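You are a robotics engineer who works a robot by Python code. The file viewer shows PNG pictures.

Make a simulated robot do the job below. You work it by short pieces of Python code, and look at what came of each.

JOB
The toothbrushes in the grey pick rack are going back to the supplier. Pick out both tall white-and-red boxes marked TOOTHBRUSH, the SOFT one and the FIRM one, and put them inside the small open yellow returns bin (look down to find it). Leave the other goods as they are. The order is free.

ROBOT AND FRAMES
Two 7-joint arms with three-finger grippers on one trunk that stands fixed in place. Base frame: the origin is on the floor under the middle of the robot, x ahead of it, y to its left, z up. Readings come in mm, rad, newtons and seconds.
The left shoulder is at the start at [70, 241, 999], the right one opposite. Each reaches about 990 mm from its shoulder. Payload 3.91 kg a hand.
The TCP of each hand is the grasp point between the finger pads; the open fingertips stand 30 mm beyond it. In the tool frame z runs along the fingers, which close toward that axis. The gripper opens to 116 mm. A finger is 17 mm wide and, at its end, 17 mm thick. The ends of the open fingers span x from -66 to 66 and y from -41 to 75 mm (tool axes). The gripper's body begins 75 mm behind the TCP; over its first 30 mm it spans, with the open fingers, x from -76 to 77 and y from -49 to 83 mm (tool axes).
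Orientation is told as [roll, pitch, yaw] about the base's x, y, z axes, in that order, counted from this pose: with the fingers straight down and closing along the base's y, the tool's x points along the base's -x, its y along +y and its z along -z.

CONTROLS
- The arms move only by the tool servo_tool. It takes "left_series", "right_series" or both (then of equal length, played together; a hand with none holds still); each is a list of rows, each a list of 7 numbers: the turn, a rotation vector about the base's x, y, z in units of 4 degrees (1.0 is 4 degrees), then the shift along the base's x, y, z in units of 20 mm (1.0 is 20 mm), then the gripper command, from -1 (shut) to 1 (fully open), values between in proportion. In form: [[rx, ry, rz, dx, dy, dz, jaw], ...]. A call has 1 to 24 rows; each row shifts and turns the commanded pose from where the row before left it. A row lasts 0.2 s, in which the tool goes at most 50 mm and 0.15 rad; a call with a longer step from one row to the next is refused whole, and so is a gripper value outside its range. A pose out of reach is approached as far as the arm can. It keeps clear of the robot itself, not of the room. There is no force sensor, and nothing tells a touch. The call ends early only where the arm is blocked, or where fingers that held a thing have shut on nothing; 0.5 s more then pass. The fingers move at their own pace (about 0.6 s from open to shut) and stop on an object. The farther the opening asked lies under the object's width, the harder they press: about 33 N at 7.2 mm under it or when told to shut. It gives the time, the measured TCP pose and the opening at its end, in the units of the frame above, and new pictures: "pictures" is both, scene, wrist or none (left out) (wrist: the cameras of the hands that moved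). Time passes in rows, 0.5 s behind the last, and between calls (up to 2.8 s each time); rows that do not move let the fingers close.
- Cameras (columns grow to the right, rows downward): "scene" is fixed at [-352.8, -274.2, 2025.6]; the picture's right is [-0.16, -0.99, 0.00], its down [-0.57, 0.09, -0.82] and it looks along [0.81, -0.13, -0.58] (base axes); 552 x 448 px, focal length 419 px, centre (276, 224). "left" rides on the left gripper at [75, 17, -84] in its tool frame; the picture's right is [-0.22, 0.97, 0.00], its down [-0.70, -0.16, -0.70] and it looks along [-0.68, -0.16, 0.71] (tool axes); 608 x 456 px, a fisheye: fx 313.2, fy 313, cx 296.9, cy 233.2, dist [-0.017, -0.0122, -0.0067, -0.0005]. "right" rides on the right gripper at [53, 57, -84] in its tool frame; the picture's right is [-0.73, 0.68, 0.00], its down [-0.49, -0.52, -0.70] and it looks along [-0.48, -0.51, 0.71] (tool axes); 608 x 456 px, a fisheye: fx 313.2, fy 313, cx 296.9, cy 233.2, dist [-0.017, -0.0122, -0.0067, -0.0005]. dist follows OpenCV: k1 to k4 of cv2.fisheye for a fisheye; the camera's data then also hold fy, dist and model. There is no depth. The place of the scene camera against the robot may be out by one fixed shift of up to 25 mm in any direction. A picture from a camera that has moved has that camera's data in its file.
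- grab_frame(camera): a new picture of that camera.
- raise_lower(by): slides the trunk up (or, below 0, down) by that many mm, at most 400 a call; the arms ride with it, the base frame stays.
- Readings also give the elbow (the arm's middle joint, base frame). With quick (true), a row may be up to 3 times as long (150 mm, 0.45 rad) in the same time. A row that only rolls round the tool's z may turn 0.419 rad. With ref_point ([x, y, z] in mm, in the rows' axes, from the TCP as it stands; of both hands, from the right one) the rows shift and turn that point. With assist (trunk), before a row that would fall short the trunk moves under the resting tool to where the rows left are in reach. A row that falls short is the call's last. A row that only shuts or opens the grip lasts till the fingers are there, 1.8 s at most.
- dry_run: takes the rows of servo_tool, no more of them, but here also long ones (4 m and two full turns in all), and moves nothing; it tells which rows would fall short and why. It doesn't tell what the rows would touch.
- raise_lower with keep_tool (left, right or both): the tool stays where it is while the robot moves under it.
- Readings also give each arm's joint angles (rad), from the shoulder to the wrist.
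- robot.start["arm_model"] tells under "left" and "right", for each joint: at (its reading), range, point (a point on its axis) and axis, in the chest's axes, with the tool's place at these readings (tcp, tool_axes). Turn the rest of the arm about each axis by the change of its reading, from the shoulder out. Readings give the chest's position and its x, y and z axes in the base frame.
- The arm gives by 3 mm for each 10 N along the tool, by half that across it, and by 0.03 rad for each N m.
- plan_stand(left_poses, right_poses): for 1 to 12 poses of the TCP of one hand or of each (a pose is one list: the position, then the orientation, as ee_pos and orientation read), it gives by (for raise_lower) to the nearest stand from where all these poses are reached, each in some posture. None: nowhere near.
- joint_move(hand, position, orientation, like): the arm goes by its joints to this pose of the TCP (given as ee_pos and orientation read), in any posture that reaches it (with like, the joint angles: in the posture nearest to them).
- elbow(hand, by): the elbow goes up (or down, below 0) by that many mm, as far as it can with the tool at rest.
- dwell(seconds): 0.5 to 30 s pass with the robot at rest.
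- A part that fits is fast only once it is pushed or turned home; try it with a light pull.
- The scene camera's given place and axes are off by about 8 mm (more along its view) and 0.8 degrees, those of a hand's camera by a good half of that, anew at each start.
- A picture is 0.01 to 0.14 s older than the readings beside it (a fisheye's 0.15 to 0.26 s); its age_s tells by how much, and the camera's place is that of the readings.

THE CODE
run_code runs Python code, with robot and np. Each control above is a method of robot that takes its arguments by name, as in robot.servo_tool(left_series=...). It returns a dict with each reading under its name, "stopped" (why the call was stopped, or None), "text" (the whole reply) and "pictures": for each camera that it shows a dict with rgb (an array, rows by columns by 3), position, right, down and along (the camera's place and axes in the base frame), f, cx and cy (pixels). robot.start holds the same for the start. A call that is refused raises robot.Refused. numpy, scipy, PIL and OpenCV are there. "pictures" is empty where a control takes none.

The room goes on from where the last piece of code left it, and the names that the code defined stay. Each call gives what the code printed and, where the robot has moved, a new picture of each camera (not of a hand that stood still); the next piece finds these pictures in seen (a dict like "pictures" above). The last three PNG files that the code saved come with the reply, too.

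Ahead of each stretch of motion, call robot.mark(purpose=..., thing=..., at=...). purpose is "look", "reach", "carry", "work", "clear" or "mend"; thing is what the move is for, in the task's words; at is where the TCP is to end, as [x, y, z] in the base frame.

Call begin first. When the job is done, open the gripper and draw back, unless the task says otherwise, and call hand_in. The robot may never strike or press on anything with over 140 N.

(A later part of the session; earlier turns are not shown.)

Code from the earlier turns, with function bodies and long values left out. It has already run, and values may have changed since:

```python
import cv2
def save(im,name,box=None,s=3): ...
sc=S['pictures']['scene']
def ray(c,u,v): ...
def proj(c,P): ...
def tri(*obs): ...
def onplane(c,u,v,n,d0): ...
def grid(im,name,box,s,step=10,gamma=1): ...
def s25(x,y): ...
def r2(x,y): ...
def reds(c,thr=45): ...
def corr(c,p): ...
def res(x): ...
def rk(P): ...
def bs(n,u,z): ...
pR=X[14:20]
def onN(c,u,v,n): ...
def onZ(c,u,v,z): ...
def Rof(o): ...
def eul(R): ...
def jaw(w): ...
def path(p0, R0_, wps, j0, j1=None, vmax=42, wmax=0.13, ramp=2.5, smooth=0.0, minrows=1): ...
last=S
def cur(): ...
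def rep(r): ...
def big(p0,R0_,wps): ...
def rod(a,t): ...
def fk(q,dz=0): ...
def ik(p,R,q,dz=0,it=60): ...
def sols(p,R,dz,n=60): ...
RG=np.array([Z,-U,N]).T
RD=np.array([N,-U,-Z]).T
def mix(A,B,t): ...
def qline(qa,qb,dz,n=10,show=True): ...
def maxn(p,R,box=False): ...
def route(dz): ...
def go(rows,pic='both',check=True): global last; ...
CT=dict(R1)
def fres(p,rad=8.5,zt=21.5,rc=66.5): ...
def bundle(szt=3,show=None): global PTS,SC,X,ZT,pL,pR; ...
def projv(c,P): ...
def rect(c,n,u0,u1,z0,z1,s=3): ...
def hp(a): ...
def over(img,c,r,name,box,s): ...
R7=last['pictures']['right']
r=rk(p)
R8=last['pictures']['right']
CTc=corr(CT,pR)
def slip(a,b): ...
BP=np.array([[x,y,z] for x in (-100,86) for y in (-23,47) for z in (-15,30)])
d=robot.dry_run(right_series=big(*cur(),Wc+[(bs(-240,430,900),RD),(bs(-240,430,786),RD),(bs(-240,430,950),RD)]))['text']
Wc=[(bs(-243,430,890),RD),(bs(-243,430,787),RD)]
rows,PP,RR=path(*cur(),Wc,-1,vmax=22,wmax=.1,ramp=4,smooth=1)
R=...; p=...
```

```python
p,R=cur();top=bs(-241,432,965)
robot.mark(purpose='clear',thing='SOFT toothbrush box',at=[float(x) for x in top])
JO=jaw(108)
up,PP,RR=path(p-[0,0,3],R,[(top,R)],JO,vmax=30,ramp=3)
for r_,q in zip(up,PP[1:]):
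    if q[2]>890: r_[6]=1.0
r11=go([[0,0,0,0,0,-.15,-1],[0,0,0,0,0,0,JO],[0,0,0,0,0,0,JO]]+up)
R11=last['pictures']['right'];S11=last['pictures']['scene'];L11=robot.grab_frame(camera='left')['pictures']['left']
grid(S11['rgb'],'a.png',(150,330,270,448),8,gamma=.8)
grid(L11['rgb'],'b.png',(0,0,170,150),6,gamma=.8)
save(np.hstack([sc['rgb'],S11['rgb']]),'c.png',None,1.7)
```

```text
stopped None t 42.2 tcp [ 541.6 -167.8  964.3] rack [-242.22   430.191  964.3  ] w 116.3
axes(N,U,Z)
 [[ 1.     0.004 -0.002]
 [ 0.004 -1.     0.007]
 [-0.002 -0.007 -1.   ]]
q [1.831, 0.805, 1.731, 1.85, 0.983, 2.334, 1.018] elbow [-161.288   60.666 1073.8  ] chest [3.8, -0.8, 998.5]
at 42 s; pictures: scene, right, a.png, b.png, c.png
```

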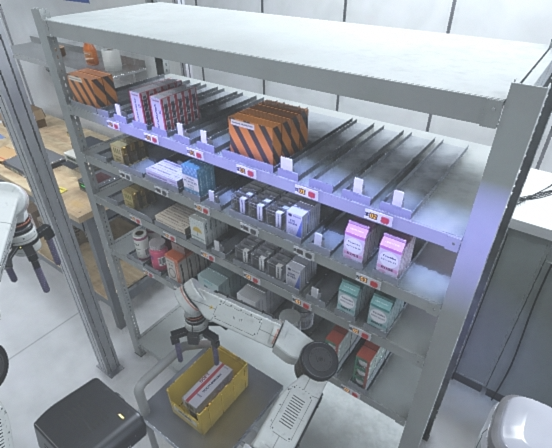

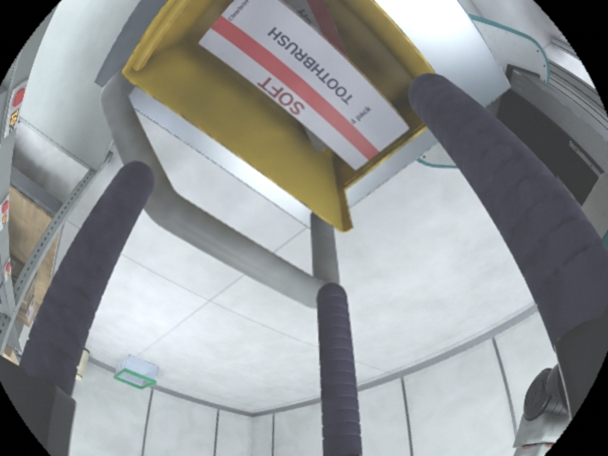

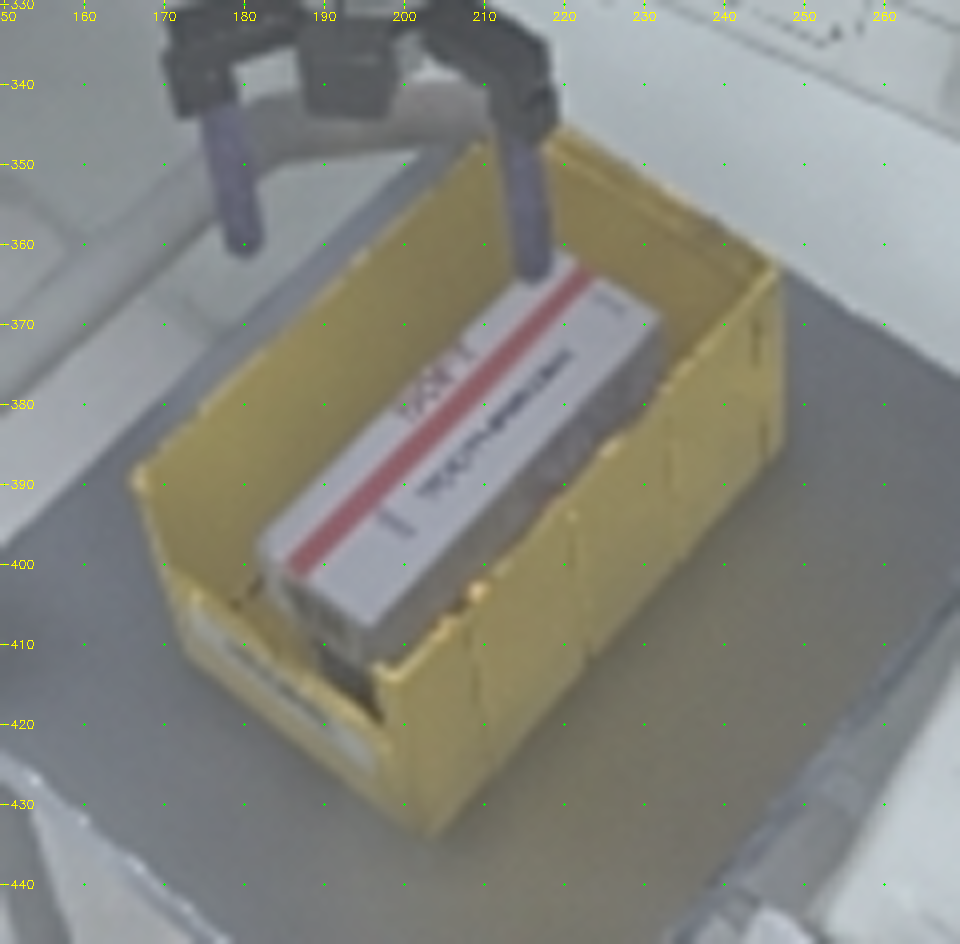

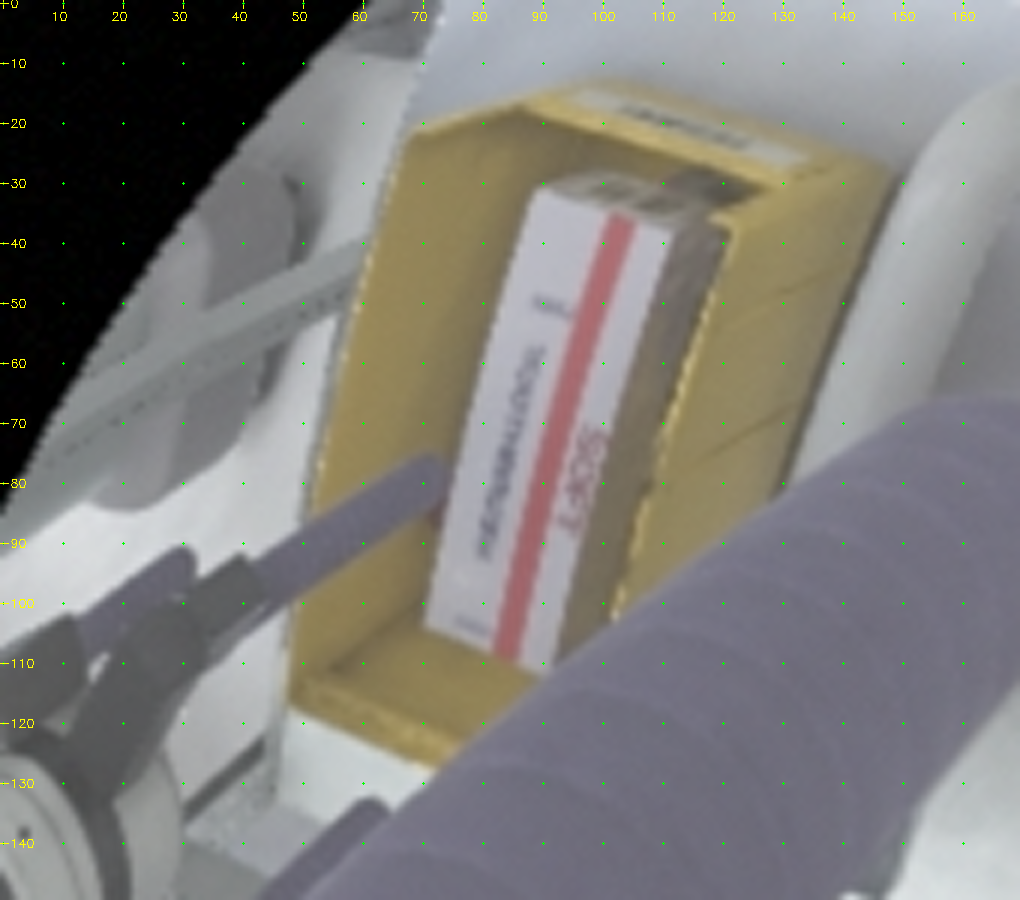

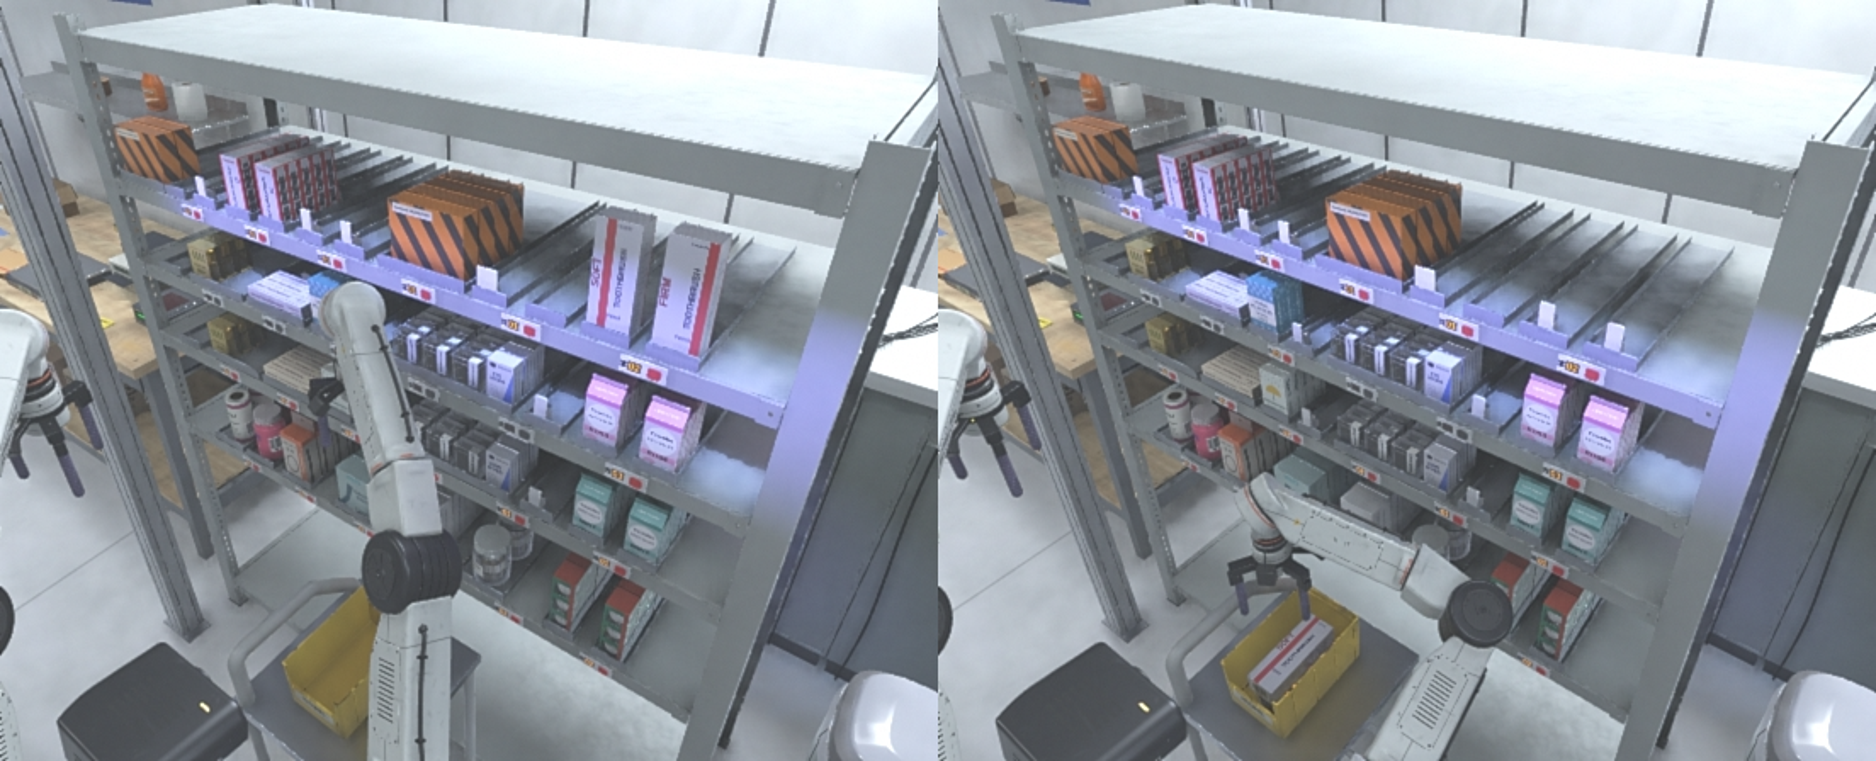

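Request:
hand_in()

```text
Handed in.
```

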